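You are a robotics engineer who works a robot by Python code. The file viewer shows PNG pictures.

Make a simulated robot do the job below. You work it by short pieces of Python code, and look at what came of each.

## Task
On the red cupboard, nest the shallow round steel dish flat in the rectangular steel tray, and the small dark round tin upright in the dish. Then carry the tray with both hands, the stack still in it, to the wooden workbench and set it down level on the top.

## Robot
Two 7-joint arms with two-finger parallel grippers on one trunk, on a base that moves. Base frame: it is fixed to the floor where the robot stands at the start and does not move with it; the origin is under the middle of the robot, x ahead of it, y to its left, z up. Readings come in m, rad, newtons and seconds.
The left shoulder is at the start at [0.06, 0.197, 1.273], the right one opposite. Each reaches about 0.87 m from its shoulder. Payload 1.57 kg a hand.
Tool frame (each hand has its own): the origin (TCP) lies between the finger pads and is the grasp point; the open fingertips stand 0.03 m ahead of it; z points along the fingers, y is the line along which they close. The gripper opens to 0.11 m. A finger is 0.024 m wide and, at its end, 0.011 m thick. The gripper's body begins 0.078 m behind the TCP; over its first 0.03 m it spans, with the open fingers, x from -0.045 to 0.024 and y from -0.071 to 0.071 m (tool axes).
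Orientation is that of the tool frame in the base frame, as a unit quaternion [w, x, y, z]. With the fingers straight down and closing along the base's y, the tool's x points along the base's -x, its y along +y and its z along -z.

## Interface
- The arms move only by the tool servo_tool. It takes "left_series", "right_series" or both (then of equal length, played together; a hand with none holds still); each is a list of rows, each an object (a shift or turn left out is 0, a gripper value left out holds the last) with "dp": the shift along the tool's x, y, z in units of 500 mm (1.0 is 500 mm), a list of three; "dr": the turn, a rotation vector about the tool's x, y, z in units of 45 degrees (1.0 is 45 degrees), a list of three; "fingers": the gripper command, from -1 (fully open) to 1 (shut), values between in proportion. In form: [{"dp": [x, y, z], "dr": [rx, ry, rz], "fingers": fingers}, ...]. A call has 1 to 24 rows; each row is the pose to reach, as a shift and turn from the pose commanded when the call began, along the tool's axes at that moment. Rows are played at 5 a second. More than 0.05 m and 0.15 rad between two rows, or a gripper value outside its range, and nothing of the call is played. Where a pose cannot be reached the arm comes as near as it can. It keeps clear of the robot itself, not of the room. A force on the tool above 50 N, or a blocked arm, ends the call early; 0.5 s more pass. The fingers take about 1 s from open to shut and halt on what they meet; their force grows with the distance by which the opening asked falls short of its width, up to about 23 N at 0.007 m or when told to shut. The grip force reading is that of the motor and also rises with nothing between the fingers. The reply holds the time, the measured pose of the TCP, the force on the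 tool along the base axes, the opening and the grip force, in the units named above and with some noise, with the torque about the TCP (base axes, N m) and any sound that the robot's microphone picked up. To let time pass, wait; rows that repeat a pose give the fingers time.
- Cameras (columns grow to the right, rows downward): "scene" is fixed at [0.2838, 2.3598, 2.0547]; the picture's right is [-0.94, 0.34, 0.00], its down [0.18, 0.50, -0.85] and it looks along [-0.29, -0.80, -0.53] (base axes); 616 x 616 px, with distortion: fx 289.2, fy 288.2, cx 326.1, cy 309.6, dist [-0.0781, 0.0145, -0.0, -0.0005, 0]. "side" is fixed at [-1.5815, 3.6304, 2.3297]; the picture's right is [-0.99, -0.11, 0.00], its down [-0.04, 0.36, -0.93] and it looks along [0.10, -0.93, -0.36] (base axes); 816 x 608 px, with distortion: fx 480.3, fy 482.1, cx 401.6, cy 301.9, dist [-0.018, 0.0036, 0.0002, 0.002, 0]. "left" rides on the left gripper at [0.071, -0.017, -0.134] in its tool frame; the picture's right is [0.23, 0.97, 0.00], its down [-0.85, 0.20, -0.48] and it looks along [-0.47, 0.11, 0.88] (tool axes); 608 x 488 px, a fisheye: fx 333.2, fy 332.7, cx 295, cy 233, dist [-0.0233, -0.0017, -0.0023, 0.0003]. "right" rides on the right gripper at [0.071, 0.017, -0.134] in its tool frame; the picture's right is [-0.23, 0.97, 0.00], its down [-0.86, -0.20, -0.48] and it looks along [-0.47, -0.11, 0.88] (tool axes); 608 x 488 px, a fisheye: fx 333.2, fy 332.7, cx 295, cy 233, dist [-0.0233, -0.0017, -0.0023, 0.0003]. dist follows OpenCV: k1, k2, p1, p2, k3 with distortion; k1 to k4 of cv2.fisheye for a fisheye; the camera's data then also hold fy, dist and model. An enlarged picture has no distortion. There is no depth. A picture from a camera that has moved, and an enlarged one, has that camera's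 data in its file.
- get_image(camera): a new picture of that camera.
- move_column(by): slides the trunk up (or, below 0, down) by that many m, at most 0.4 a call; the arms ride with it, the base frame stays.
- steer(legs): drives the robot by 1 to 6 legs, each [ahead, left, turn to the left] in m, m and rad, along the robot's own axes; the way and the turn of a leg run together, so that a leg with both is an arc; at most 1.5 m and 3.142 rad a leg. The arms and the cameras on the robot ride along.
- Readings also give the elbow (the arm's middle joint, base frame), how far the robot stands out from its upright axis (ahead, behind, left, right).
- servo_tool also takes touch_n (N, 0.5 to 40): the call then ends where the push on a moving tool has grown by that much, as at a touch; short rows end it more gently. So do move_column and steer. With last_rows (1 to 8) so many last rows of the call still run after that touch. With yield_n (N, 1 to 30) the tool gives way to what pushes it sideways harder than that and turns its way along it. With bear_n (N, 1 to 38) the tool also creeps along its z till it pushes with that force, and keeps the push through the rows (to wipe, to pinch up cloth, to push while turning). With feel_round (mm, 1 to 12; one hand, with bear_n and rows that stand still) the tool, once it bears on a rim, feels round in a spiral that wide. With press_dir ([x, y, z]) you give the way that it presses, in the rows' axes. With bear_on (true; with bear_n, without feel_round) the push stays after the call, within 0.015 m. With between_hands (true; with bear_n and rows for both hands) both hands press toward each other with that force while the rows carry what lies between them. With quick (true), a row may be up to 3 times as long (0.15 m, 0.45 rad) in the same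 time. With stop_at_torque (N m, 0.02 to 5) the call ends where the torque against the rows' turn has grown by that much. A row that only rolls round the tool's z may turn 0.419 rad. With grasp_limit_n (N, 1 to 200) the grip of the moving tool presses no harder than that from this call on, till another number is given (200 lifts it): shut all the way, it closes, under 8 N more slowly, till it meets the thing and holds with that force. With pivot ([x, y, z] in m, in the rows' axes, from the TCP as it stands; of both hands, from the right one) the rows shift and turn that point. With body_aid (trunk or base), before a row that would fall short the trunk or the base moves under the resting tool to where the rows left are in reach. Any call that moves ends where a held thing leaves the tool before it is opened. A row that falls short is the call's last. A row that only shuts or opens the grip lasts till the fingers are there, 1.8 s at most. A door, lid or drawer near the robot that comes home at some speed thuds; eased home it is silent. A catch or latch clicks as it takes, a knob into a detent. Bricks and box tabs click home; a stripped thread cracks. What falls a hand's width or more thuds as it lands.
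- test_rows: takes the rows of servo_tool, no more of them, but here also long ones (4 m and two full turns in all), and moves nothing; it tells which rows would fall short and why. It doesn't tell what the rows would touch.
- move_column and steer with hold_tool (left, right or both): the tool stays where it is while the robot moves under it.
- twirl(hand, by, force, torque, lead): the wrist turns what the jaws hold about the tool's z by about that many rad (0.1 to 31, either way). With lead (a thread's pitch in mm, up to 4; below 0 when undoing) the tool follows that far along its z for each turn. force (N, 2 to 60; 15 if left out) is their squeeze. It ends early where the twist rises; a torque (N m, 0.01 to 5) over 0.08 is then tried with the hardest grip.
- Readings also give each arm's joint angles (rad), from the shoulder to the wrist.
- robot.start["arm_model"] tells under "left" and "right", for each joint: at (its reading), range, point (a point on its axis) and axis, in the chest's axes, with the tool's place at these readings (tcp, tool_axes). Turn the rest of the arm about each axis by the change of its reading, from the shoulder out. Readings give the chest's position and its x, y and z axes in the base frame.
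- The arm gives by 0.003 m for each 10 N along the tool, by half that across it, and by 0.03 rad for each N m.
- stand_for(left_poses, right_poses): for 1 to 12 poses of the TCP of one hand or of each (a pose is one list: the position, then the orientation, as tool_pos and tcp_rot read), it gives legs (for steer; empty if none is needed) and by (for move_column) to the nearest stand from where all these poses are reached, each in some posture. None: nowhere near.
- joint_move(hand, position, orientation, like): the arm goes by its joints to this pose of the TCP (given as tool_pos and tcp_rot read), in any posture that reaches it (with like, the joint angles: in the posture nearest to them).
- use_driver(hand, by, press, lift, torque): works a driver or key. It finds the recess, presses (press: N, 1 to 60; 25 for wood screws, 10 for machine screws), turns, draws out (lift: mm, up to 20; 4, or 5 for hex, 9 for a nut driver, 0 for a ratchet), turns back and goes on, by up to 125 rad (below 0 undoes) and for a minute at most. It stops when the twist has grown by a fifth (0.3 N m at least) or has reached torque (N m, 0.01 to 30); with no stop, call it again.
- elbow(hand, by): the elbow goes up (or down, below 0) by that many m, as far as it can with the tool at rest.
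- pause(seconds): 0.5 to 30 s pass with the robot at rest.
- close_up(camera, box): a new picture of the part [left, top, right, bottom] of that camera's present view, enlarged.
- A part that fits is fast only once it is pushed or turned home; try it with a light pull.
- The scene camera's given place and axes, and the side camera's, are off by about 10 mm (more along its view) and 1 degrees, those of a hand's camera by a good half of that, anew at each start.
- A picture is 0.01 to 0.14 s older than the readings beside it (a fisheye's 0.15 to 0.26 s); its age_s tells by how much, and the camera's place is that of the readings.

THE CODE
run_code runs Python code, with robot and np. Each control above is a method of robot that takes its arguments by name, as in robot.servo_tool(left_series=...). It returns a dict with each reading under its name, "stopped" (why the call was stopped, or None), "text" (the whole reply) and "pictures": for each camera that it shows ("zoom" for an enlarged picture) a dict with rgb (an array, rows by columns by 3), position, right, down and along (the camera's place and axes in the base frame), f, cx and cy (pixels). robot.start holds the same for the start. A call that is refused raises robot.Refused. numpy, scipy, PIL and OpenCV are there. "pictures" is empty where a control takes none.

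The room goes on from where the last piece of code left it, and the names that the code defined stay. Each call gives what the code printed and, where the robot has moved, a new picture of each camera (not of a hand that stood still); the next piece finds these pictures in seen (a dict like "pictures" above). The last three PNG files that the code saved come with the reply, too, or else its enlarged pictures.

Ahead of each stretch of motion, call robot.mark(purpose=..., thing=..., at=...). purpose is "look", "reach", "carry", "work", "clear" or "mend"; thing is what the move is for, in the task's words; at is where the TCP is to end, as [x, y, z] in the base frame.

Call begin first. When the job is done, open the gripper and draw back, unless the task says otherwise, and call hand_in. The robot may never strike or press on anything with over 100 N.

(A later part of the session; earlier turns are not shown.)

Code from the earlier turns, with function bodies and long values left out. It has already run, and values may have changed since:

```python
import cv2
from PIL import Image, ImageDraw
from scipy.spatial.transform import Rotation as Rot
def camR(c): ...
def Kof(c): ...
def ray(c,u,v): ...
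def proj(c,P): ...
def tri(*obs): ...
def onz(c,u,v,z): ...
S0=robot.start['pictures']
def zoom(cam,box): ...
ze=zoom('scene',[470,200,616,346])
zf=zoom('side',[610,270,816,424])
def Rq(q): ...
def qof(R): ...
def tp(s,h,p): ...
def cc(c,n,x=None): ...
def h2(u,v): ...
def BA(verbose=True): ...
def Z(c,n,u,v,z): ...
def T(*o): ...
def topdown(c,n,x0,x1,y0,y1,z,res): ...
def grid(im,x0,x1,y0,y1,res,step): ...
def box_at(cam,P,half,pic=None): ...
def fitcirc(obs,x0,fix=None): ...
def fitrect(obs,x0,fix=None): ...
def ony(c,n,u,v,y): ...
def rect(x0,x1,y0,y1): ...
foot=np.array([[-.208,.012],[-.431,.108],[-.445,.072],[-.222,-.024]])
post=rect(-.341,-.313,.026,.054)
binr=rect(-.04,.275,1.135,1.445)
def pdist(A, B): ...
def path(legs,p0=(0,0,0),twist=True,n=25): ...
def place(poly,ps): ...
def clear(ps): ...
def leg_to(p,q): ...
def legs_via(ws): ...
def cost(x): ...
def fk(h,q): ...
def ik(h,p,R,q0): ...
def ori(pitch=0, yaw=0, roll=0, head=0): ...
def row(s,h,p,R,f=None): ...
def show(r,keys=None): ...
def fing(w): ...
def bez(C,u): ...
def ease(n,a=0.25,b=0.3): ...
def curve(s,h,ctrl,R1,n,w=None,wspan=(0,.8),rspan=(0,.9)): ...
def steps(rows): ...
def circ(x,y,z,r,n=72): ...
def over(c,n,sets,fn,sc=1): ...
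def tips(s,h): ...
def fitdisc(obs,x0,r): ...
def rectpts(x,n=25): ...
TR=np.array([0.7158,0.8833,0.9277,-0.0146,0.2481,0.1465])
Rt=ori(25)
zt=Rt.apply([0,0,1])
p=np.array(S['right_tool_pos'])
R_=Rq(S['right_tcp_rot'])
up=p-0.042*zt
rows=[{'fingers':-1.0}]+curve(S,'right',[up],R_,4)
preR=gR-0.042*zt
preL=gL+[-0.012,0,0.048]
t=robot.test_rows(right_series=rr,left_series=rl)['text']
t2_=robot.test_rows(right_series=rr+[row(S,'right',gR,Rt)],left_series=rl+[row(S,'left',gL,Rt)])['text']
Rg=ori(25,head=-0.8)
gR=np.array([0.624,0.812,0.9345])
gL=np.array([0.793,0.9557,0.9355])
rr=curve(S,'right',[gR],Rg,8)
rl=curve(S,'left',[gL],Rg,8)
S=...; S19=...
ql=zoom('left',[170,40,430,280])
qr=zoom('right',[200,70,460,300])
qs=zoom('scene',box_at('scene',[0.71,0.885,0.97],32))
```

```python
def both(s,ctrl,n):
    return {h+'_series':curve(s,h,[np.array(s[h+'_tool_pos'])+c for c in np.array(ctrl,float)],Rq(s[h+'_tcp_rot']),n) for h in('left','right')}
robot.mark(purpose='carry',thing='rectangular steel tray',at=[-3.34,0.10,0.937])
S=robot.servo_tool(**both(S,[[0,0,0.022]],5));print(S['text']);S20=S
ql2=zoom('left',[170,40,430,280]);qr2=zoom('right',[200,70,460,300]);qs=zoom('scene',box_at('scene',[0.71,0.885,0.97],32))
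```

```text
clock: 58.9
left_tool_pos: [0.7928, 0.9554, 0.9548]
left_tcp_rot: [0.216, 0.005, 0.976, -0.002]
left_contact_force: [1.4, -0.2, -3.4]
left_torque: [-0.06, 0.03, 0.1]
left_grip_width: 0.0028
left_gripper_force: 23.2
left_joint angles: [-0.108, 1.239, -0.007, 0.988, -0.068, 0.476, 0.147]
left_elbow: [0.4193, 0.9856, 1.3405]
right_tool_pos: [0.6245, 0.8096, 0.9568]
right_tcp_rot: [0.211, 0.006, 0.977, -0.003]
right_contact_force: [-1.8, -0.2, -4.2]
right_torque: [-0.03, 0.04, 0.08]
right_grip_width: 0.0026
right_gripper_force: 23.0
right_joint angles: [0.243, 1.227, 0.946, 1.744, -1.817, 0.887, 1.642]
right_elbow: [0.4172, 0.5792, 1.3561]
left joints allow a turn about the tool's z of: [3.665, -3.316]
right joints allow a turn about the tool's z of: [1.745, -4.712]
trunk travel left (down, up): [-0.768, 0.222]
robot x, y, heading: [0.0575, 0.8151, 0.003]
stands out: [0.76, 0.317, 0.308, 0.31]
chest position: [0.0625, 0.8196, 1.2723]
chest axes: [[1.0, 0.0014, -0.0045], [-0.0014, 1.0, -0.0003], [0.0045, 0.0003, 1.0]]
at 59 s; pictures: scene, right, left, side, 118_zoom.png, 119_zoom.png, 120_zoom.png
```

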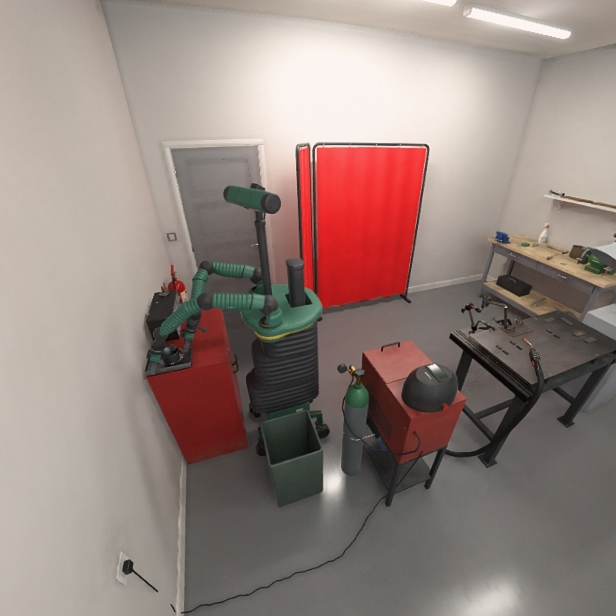

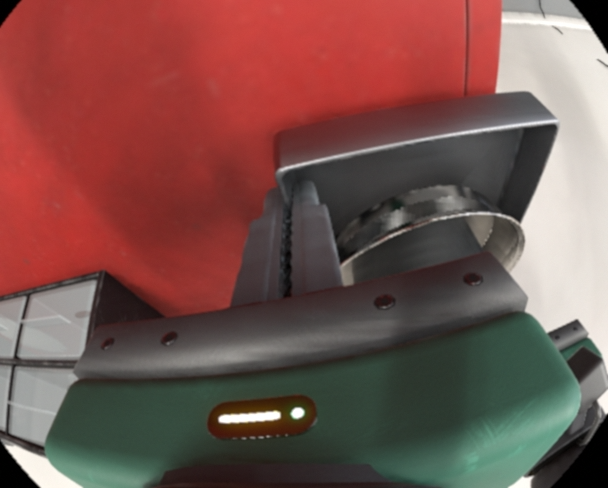

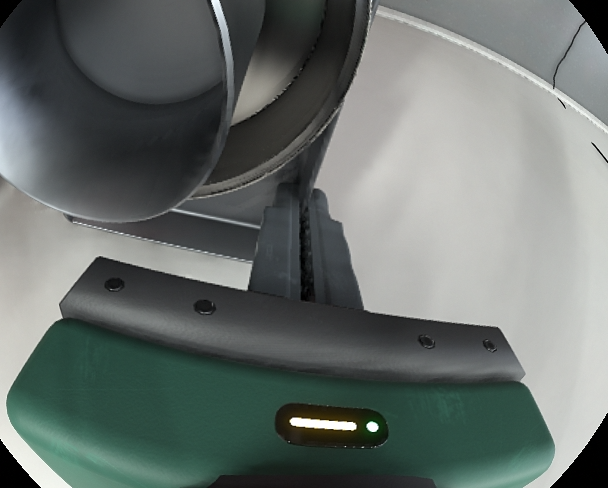

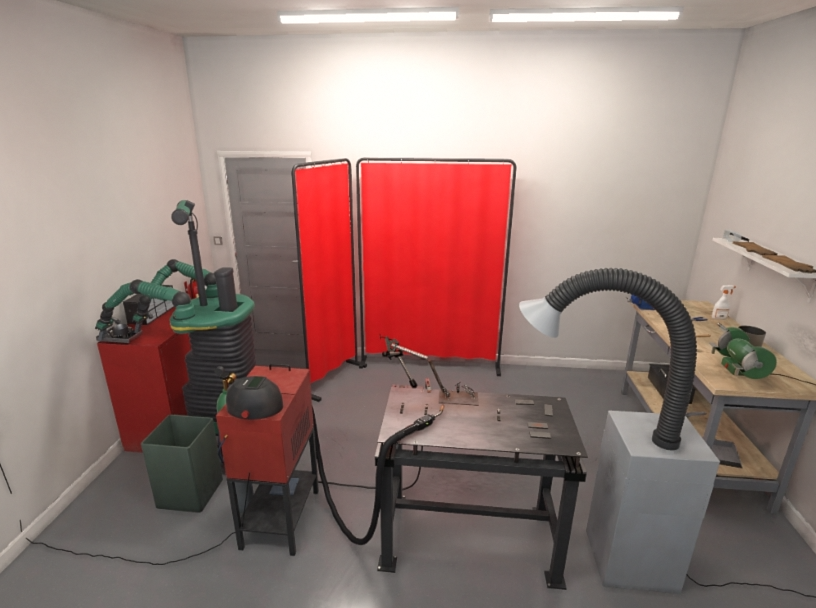

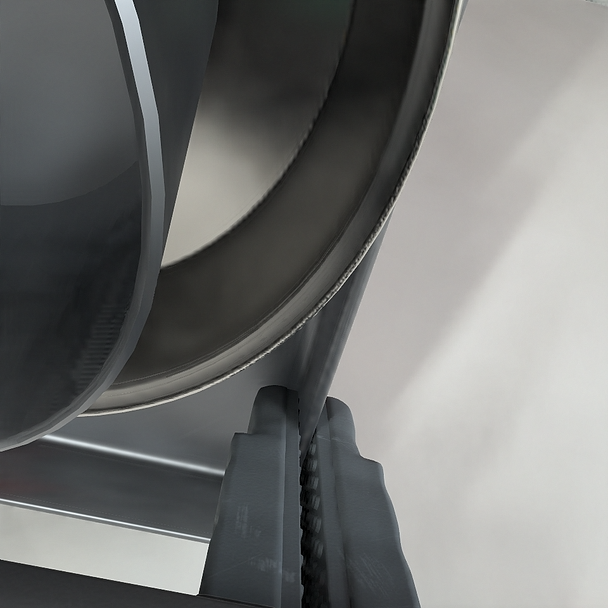

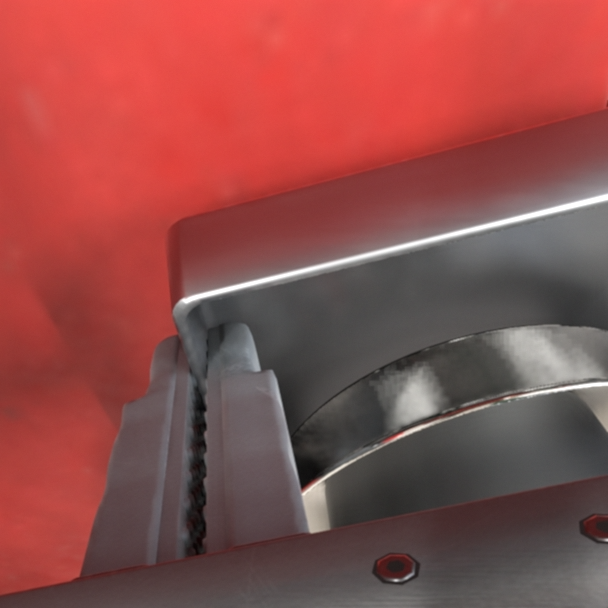

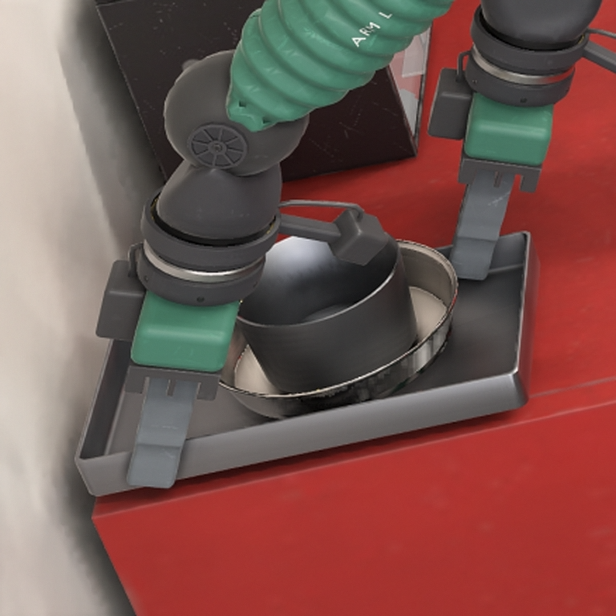

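```python
rw=both(S,[[0,0,0.05],[-0.09,-0.06,0.08]],13)
t=robot.test_rows(**rw)['text'];print(t)
if t.startswith('every row'):
    S=robot.servo_tool(**rw);print(S['text']);S21=S
    ql3=zoom('left',[170,40,430,280]);qr3=zoom('right',[200,70,460,300]);qs=zoom('scene',box_at('scene',[0.63,0.825,1.03],32))
```

```text
every row is in reach
clock: 61.8
left_tool_pos: [0.7005, 0.896, 1.0368]
left_tcp_rot: [0.219, 0.007, 0.976, 0.0]
left_contact_force: [3.1, 0.6, -5.6]
left_torque: [0.09, -0.38, 0.24]
left_grip_width: 0.0028
left_gripper_force: 23.1
left_joint angles: [-0.325, 0.826, -0.112, 1.559, -0.075, 0.328, 0.316]
left_elbow: [0.3571, 0.9401, 1.4594]
right_tool_pos: [0.5321, 0.7509, 1.0361]
right_tcp_rot: [0.214, 0.007, 0.977, -0.001]
right_contact_force: [-2.6, -0.7, -2.8]
right_torque: [0.05, 0.19, 0.07]
right_grip_width: 0.0026
right_gripper_force: 22.6
right_joint angles: [0.548, 0.92, 1.126, 2.234, -1.782, 0.887, 1.784]
right_elbow: [0.3575, 0.5149, 1.4472]
left joints allow a turn about the tool's z of: [4.014, -1.396]
right joints allow a turn about the tool's z of: [1.745, -4.887]
trunk travel left (down, up): [-0.768, 0.222]
robot x, y, heading: [0.0575, 0.8151, 0.003]
stands out: [0.668, 0.317, 0.308, 0.378]
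chest position: [0.0602, 0.8174, 1.2717]
chest axes: [[1.0, 0.0014, -0.0035], [-0.0014, 1.0, 0.0007], [0.0035, -0.0007, 1.0]]
at 62 s; pictures: scene, right, left, side, 124_zoom.png, 125_zoom.png, 126_zoom.png
```

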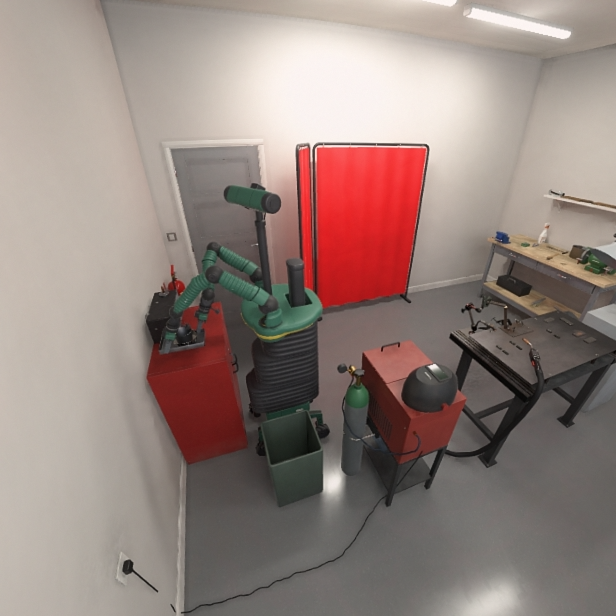

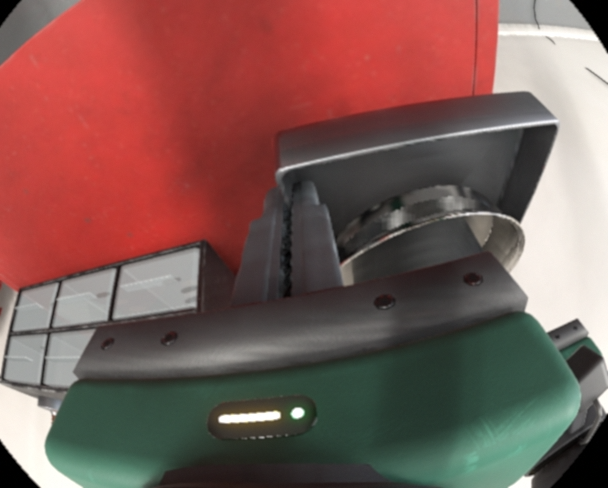

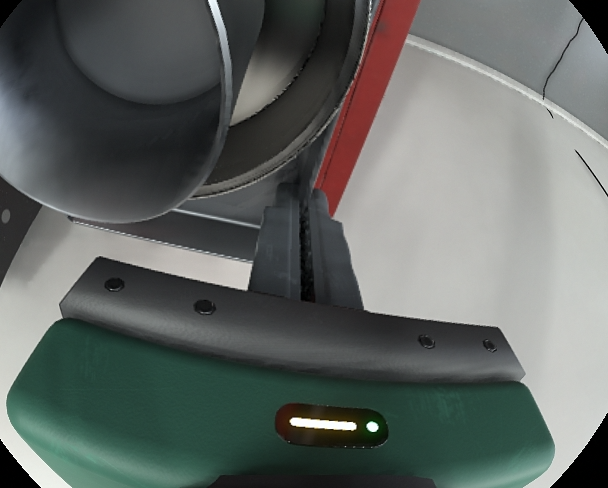

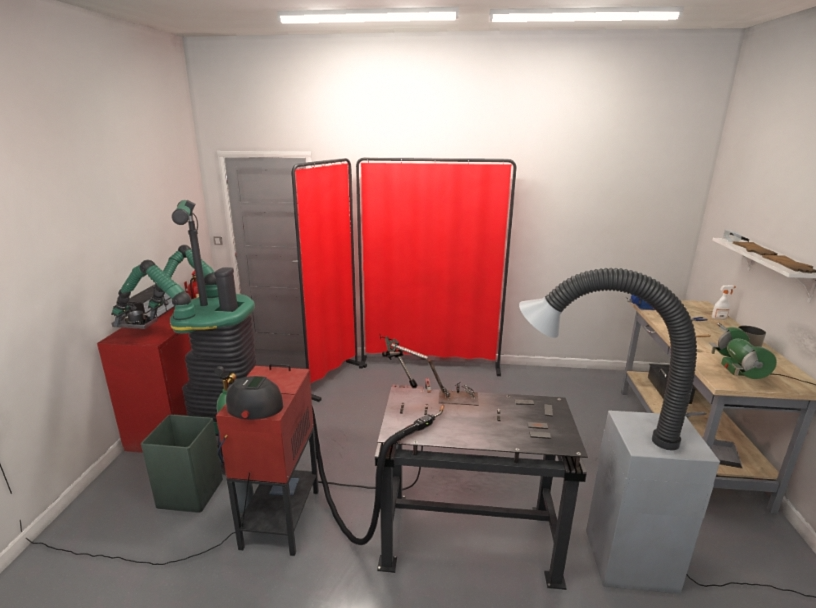

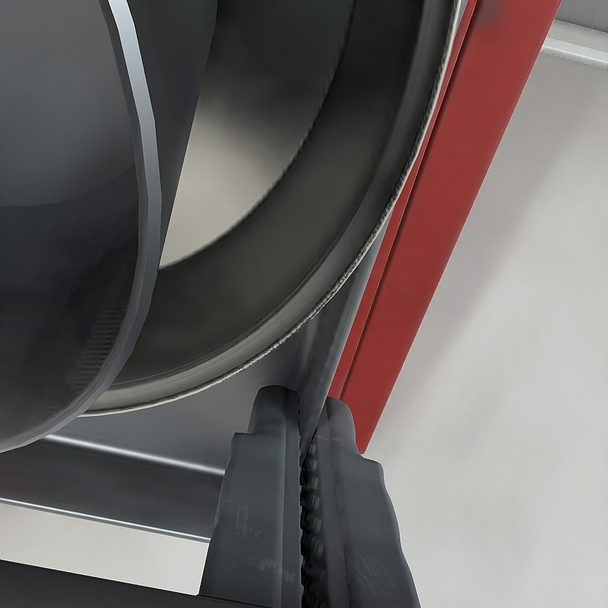

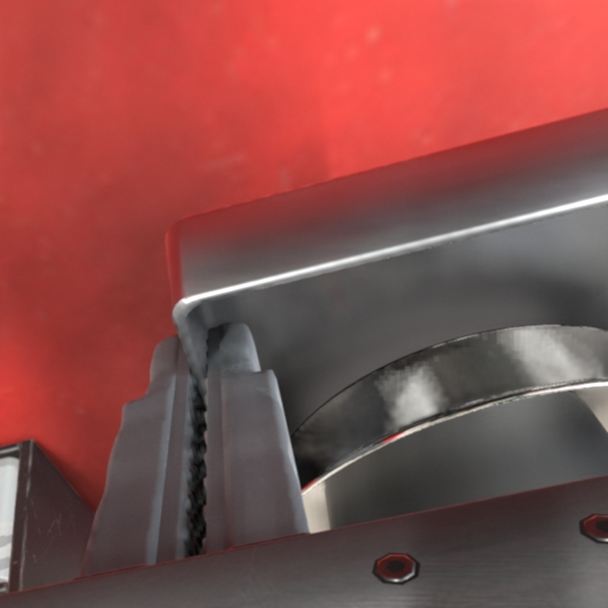

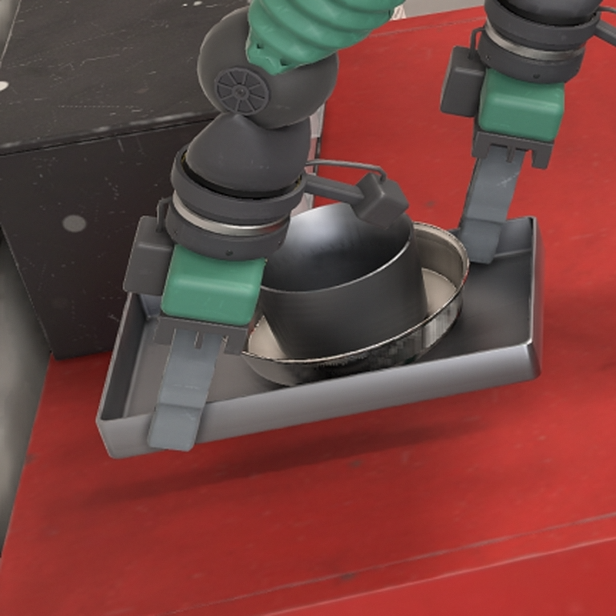

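```python
p=S['robot x, y, heading']
lg=legs_via([p,[-1.2,.50,0],[-1.55,.43,-np.pi/2],[-1.92,.25,-np.pi]]);print(lg)
ps=path(lg,p)
hull=np.array([[-.32,-.25],[.0,-.31],[.36,-.38],[.70,-.09],[.70,.15],[.36,.25],[0,.31],[-.32,.25]])
low=rect(-.30,.30,-.245,.245)
obs={'post':(hull,post),'foot':(low,foot),'curt1':(hull,np.array([[-.36,.05],[-.68,-.65],[-.6,-.68],[-.31,.03]])),'curt2':(hull,rect(-2.07,-.62,-.8,-.55)),'table':(hull,rect(-2.26,-1.18,1.0,1.7)),'welder':(hull,rect(-.8,-.2,1.13,1.7)),'bin':(low,binr)}
cl={k:round(float(pdist(place(a,ps),b).min()),3) for k,(a,b) in obs.items()};print(cl)
if min(cl.values())>0.04:
    robot.mark(purpose='carry',thing='rectangular steel tray',at=[-3.34,0.10,0.937])
    S=robot.steer(legs=lg);print(S['text']);S22=S
    ql4=zoom('left',[170,40,430,280]);qr4=zoom('right',[200,70,460,300])
```

```text
[[-1.2579717068748588, -0.3132135136749646, -0.003], [-0.2199114857512856, -0.32986722862692835, -1.5707963267948966], [0.43196898986859644, -0.14922565104551513, -1.5707963267948966]]
{'post': 0.179, 'foot': 0.235, 'curt1': 0.178, 'curt2': 0.174, 'table': 0.156, 'welder': 0.056, 'bin': 0.087}
clock: 76.2
left_tool_pos: [-2.5858, 0.1696, 1.037]
left_tcp_rot: [-0.002, 0.976, 0.0, -0.218]
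left_contact_force: [-3.9, -1.1, -3.2]
left_torque: [0.0, -0.24, 0.28]
left_grip_width: 0.0028
left_gripper_force: 22.8
left_joint angles: [-0.319, 0.822, -0.108, 1.559, -0.073, 0.333, 0.312]
left_elbow: [-2.2388, 0.1283, 1.4576]
right_tool_pos: [-2.4189, 0.3177, 1.0362]
right_tcp_rot: [-0.002, 0.976, 0.001, -0.219]
right_contact_force: [3.7, 1.8, -4.5]
right_torque: [0.01, 0.17, 0.1]
right_grip_width: 0.0026
right_gripper_force: 23.2
right_joint angles: [0.545, 0.918, 1.124, 2.241, -1.798, 0.892, 1.801]
right_elbow: [-2.2464, 0.5561, 1.4502]
trunk travel left (down, up): [-0.768, 0.222]
robot x, y, heading: [-1.9456, 0.2566, -3.124]
stands out: [0.668, 0.326, 0.302, 0.376]
chest position: [-1.9471, 0.257, 1.2721]
chest axes: [[-0.9999, -0.0161, -0.0035], [0.0161, -0.9999, 0.0002], [-0.0035, 0.0002, 1.0]]
cut short: leg 2, 3
at 76 s; pictures: scene, right, left, side, 129_zoom.png, 130_zoom.png
```

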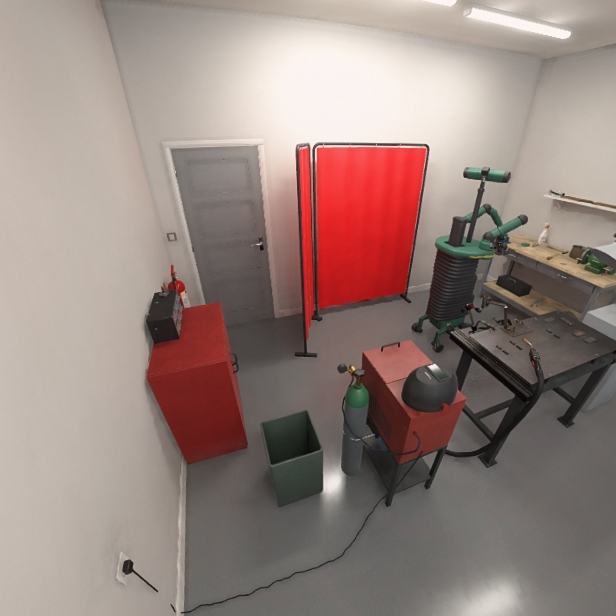

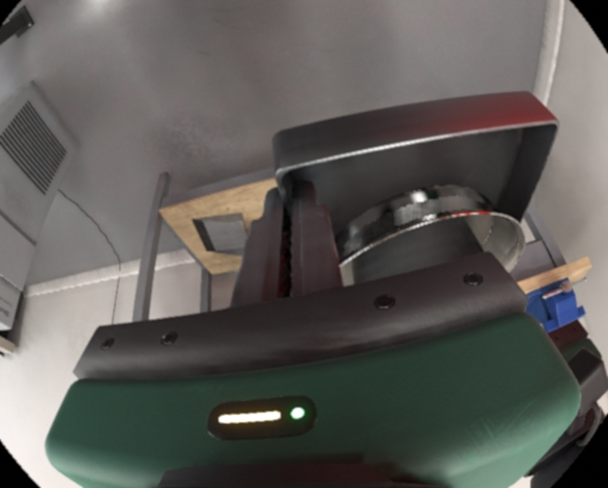

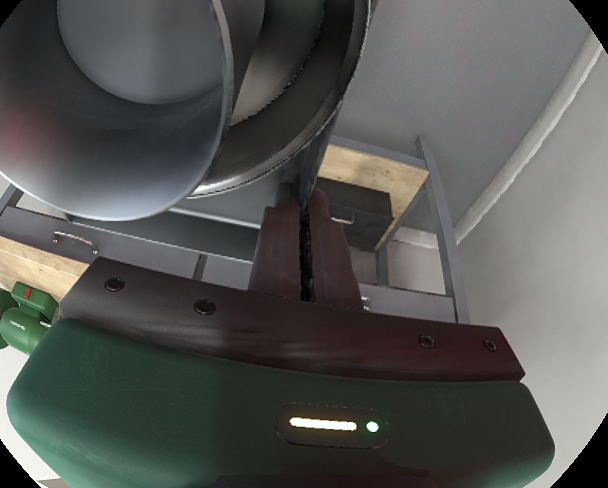

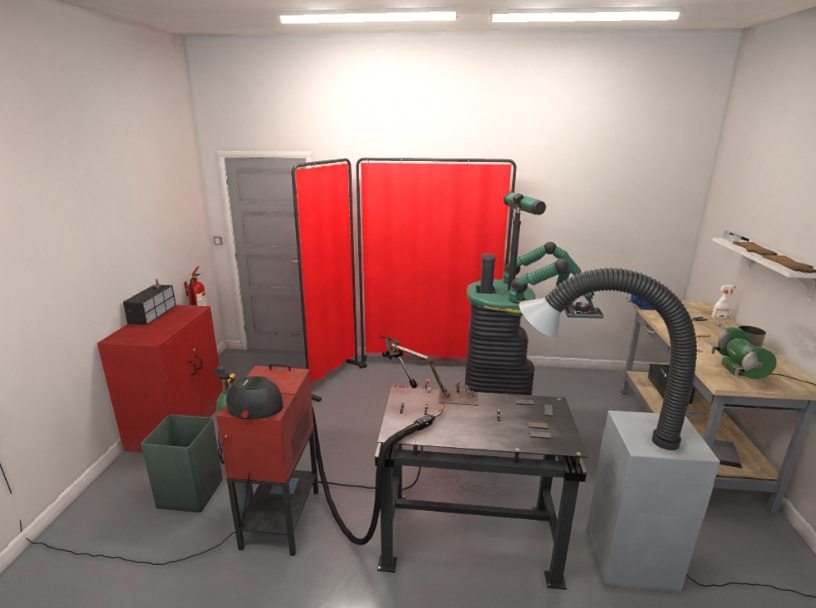

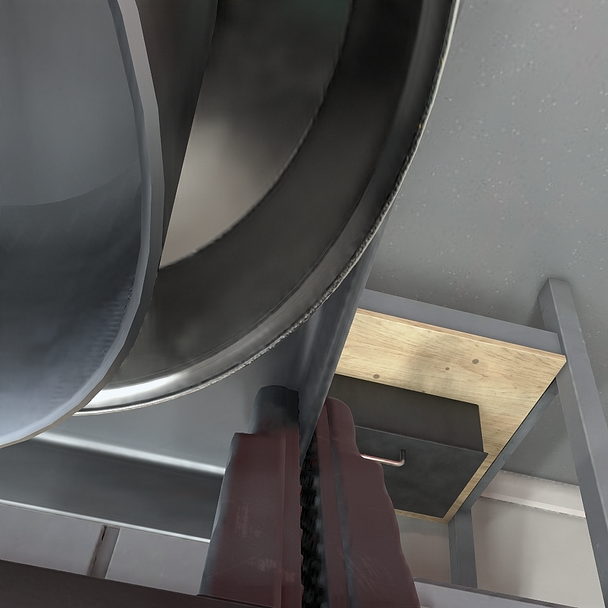

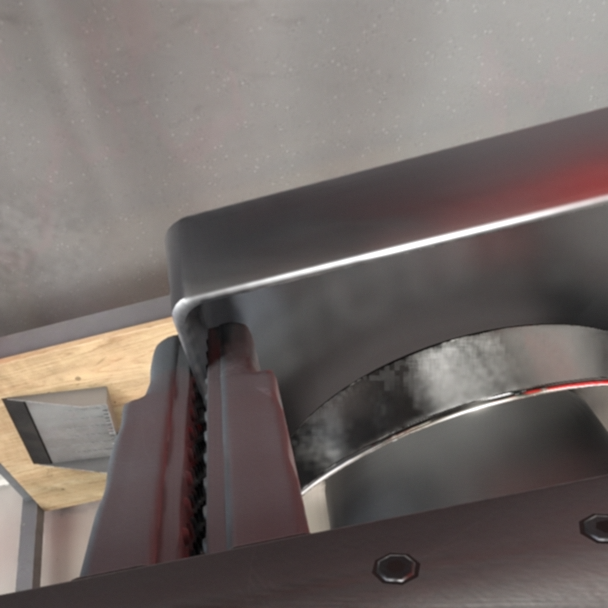

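```python
print(S['stopped']);P22=dict(seen)
ims=[]
for n in('scene','side'):
    a_=cv2.GaussianBlur(S0[n]['rgb'].astype(np.float32),(0,0),1);b_=cv2.GaussianBlur(seen[n]['rgb'].astype(np.float32),(0,0),1)
    ims.append(np.clip(np.abs(a_-b_)*4,0,255).astype(np.uint8)[:608])
Image.fromarray(np.hstack(ims)).save('diff.png')
def traypose(s):
    l,r=np.array(s['left_tool_pos']),np.array(s['right_tool_pos']);l0,r0=np.array(S19['left_tool_pos']),np.array(S19['right_tool_pos'])
    a=np.arctan2(*(l-r)[1::-1])-np.arctan2(*(l0-r0)[1::-1]);c=(l+r)/2+Rot.from_euler('z',a).apply(np.array([.7185,.8833,.9277])-(l0+r0)/2)
    return np.r_[c,TR[3]+a,TR[4:]]
tn=traypose(S);print(tn)
over(zoom('side',box_at('side',tn[:3],45)),'side',[rectpts(tn)],'o1.png')
zz=zoom('scene',[485,225,585,300]);over(zz,'scene',[rectpts(tn),rectpts([-3.27,.17,.896,0,.25,.15])],'o2.png',2)
```

```text
None
[-2.5134  0.243   1.0273 -3.1319  0.2481  0.1465]
at 76 s; pictures: diff.png, o1.png, o2.png
```

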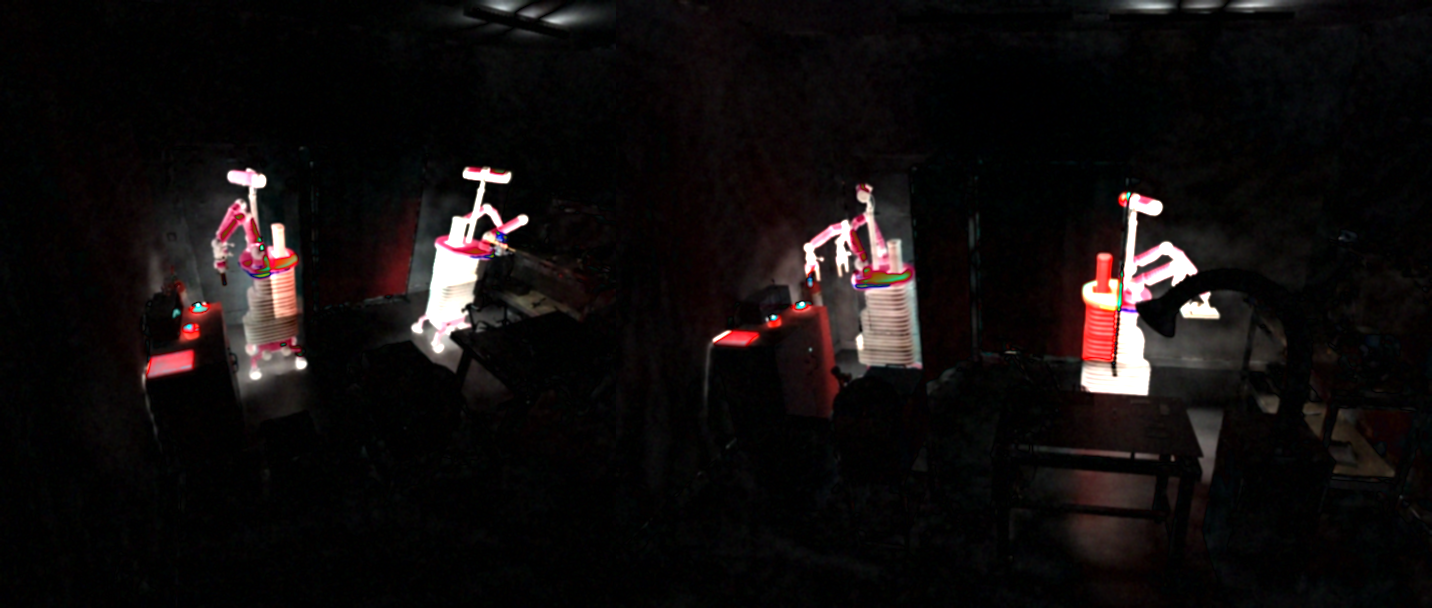

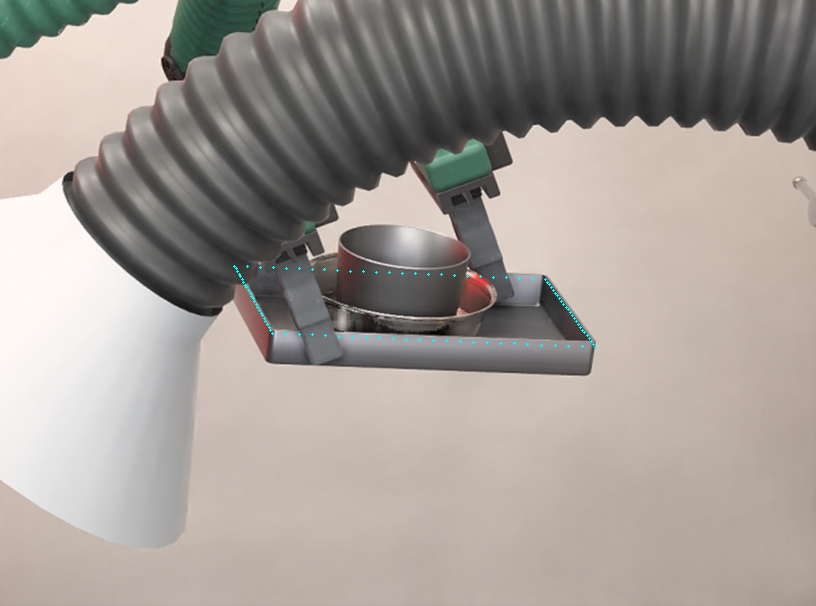

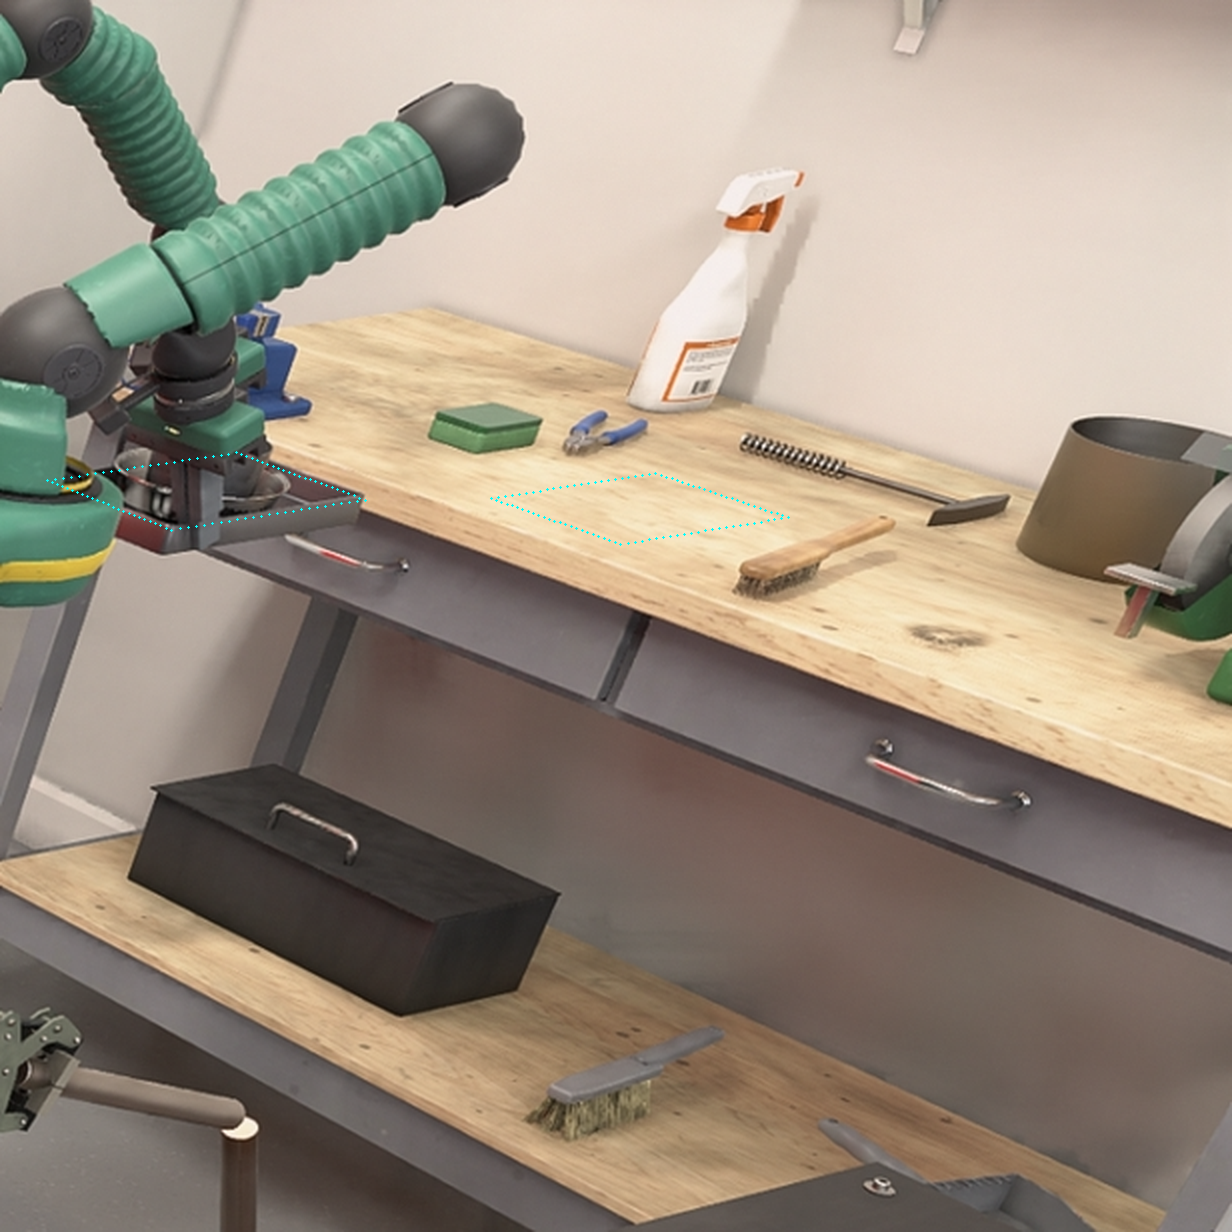

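```python
p=S['robot x, y, heading'];lg=legs_via([p,[-2.697,.19,-np.pi]]);print(lg)
robot.mark(purpose='carry',thing='rectangular steel tray',at=[-3.338,0.114,0.936])
S=robot.steer(legs=lg);print(S['text']);S23=S
tn=traypose(S);print(tn);tb=tn.copy();tb[2]=.896
over(zoom('scene',[485,225,585,300]),'scene',[rectpts(tn),rectpts(tb)],'o2.png',2)
```

```text
[[0.7519664553147966, 0.05998872230434926, -0.017592653589793006]]
clock: 80.2
left_tool_pos: [-3.2907, 0.1166, 1.0391]
left_tcp_rot: [-0.004, 0.975, -0.009, -0.22]
left_contact_force: [-1.5, 0.9, -3.4]
left_torque: [0.02, -0.07, 0.25]
left_grip_width: 0.0028
left_gripper_force: 23.0
left_joint angles: [-0.321, 0.82, -0.108, 1.564, -0.073, 0.328, 0.312]
left_elbow: [-2.9444, 0.0704, 1.4591]
right_tool_pos: [-3.1211, 0.2616, 1.0378]
right_tcp_rot: [-0.003, 0.976, -0.007, -0.219]
right_contact_force: [0.8, -1.4, -4.6]
right_torque: [-0.03, 0.05, 0.02]
right_grip_width: 0.0026
right_gripper_force: 23.1
right_joint angles: [0.545, 0.918, 1.124, 2.243, -1.799, 0.892, 1.803]
right_elbow: [-2.9425, 0.4942, 1.4486]
trunk travel left (down, up): [-0.768, 0.222]
robot x, y, heading: [-2.6475, 0.1937, 3.136]
stands out: [0.667, 0.33, 0.301, 0.377]
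chest position: [-2.6513, 0.1916, 1.2723]
chest axes: [[-1.0, 0.0008, -0.003], [-0.0008, -1.0, 0.0007], [-0.003, 0.0007, 1.0]]
[-3.2169  0.1887  1.0292 -3.1504  0.2481  0.1465]
at 80 s; pictures: scene, right, left, side, o2.png
```

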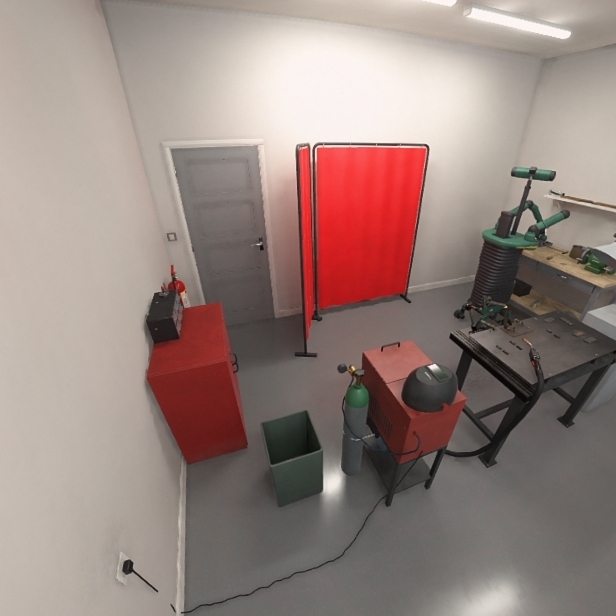

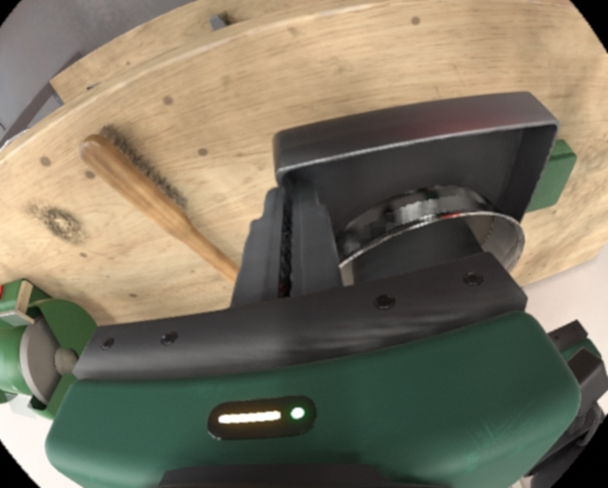

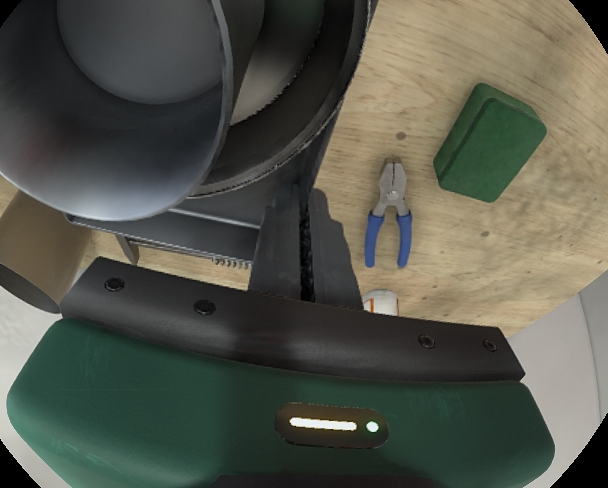

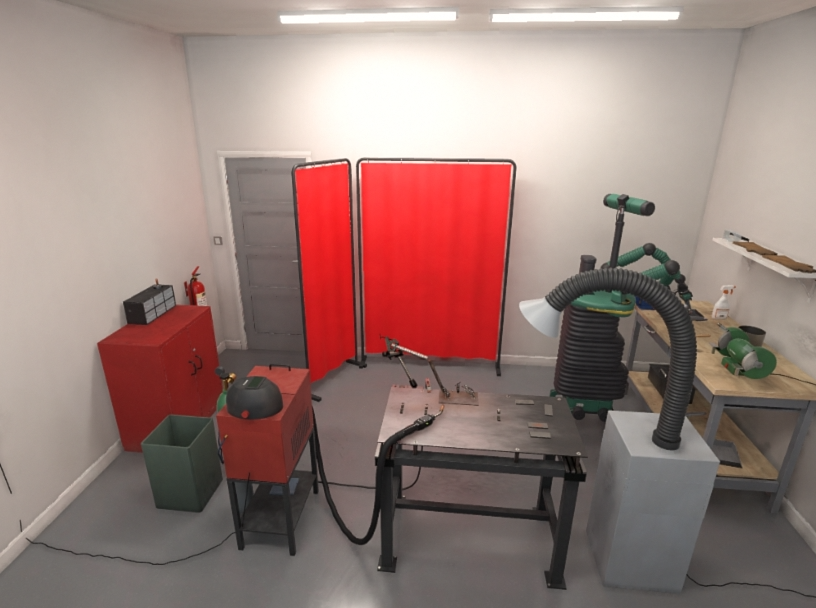

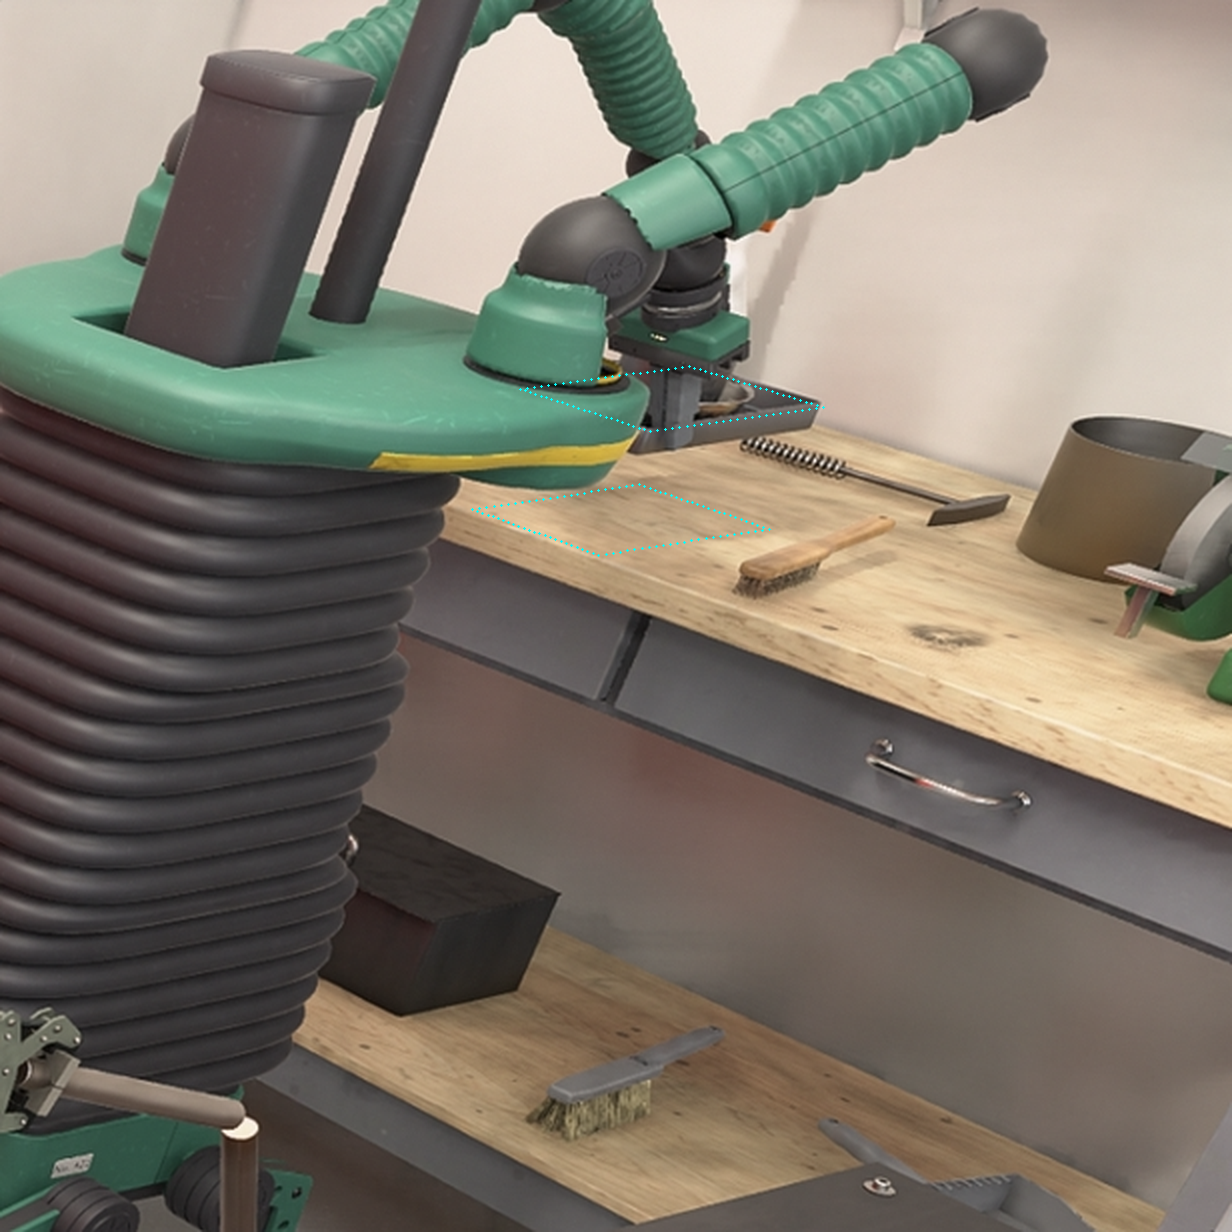

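```python
P23=dict(seen)
kn=T((P23['right'],'right',60,222),(ze,'scene',378,277),(zf,'side',349,316));print('knot',kn)
print('edge',[Z(P23['right'],'right',*q,.896) for q in [(100,95),(250,30),(400,3)]])
print('brush',[Z(P23['right'],'right',*q,.93) for q in [(95,148),(235,272)]],'pliers',[Z(P23['left'],'left',*q,.90) for q in [(388,160),(366,255)]],'hammer',Z(P23['left'],'left',125,240,.9))
if abs(kn[0][2]-.896)<.008:
    rw=both(S,[[-0.06,-0.008,-0.015],[-0.06,-0.008,-0.082]],12)
    t=robot.test_rows(**rw)['text'];print(t)
    if t.startswith('every row'):
        robot.mark(purpose='carry',thing='rectangular steel tray',at=[-3.351,0.109,0.936])
        S=robot.servo_tool(**rw);show(S,['stopped','t_tool','t_tcp','t_c','t_g']);S24=S
        if S['stopped'] is None:
            S=robot.servo_tool(**both(S,[[0,0,-0.03]],9),touch_n=4);print(S['text']);S25=S
zoom('scene',[520,235,565,275]);zoom('side',box_at('side',[-3.3,.18,.93],35));
```

```text
knot (array([-3.1931,  0.5506,  0.9022]), [0.007893030881752071, 0.007600247649215818, 0.011808870764040245])
edge [array([-3.0737,  0.3985,  0.896 ]), array([-3.0706,  0.2669,  0.896 ]), array([-3.0718,  0.1576,  0.896 ])]
brush [array([-3.1017,  0.4081,  0.93  ]), array([-3.3172,  0.3692,  0.93  ])] pliers [array([-3.3472,  0.0389,  0.9   ]), array([-3.4971,  0.006 ,  0.9   ])] hammer [-3.5763  0.3365  0.9   ]
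every row is in reach
stopped : None
left_tool_pos : [-3.351, 0.108, 0.9544]
left_tcp_rot : [-0.004, 0.976, -0.007, -0.219]
left_contact_force : [1.0, 2.4, -3.6]
left_grip_width : 0.0028
left_gripper_force : 22.2
right_tool_pos : [-3.182, 0.2532, 0.9533]
right_tcp_rot : [-0.003, 0.976, -0.006, -0.218]
right_contact_force : [-1.0, -3.1, -4.9]
right_grip_width : 0.0026
right_gripper_force : 22.8
clock: 84.9
left_tool_pos: [-3.3516, 0.1073, 0.9384]
left_tcp_rot: [-0.003, 0.975, -0.007, -0.221]
left_contact_force: [0.9, 1.7, -5.0]
left_torque: [0.02, 0.1, 0.15]
left_grip_width: 0.0028
left_gripper_force: 22.8
left_joint angles: [-0.246, 1.194, -0.077, 1.162, -0.063, 0.346, 0.276]
left_elbow: [-2.9999, 0.0619, 1.3545]
right_tool_pos: [-3.182, 0.2524, 0.9368]
right_tcp_rot: [-0.002, 0.976, -0.005, -0.217]
right_contact_force: [-1.0, -1.7, -3.7]
right_torque: [0.01, -0.17, -0.03]
right_grip_width: 0.0026
right_gripper_force: 23.1
right_joint angles: [0.38, 1.21, 0.904, 1.943, -2.0, 0.85, 1.784]
right_elbow: [-2.9944, 0.4731, 1.3639]
left joints allow a turn about the tool's z of: [3.84, -2.269]
right joints allow a turn about the tool's z of: [1.745, -5.236]
trunk travel left (down, up): [-0.768, 0.222]
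robot x, y, heading: [-2.6472, 0.1937, 3.136]
stands out: [0.728, 0.33, 0.301, 0.354]
chest position: [-2.6519, 0.1901, 1.2722]
chest axes: [[-1.0, 0.0008, -0.0044], [-0.0008, -1.0, 0.0003], [-0.0044, 0.0003, 1.0]]
stopped in row 7 (left hand): the force on the tool changed by as much as was asked; the commanded pose now lies on the row's line, as far along as the tool got
at 85 s; pictures: scene, right, left, side, 140_zoom.png, 141_zoom.png
```

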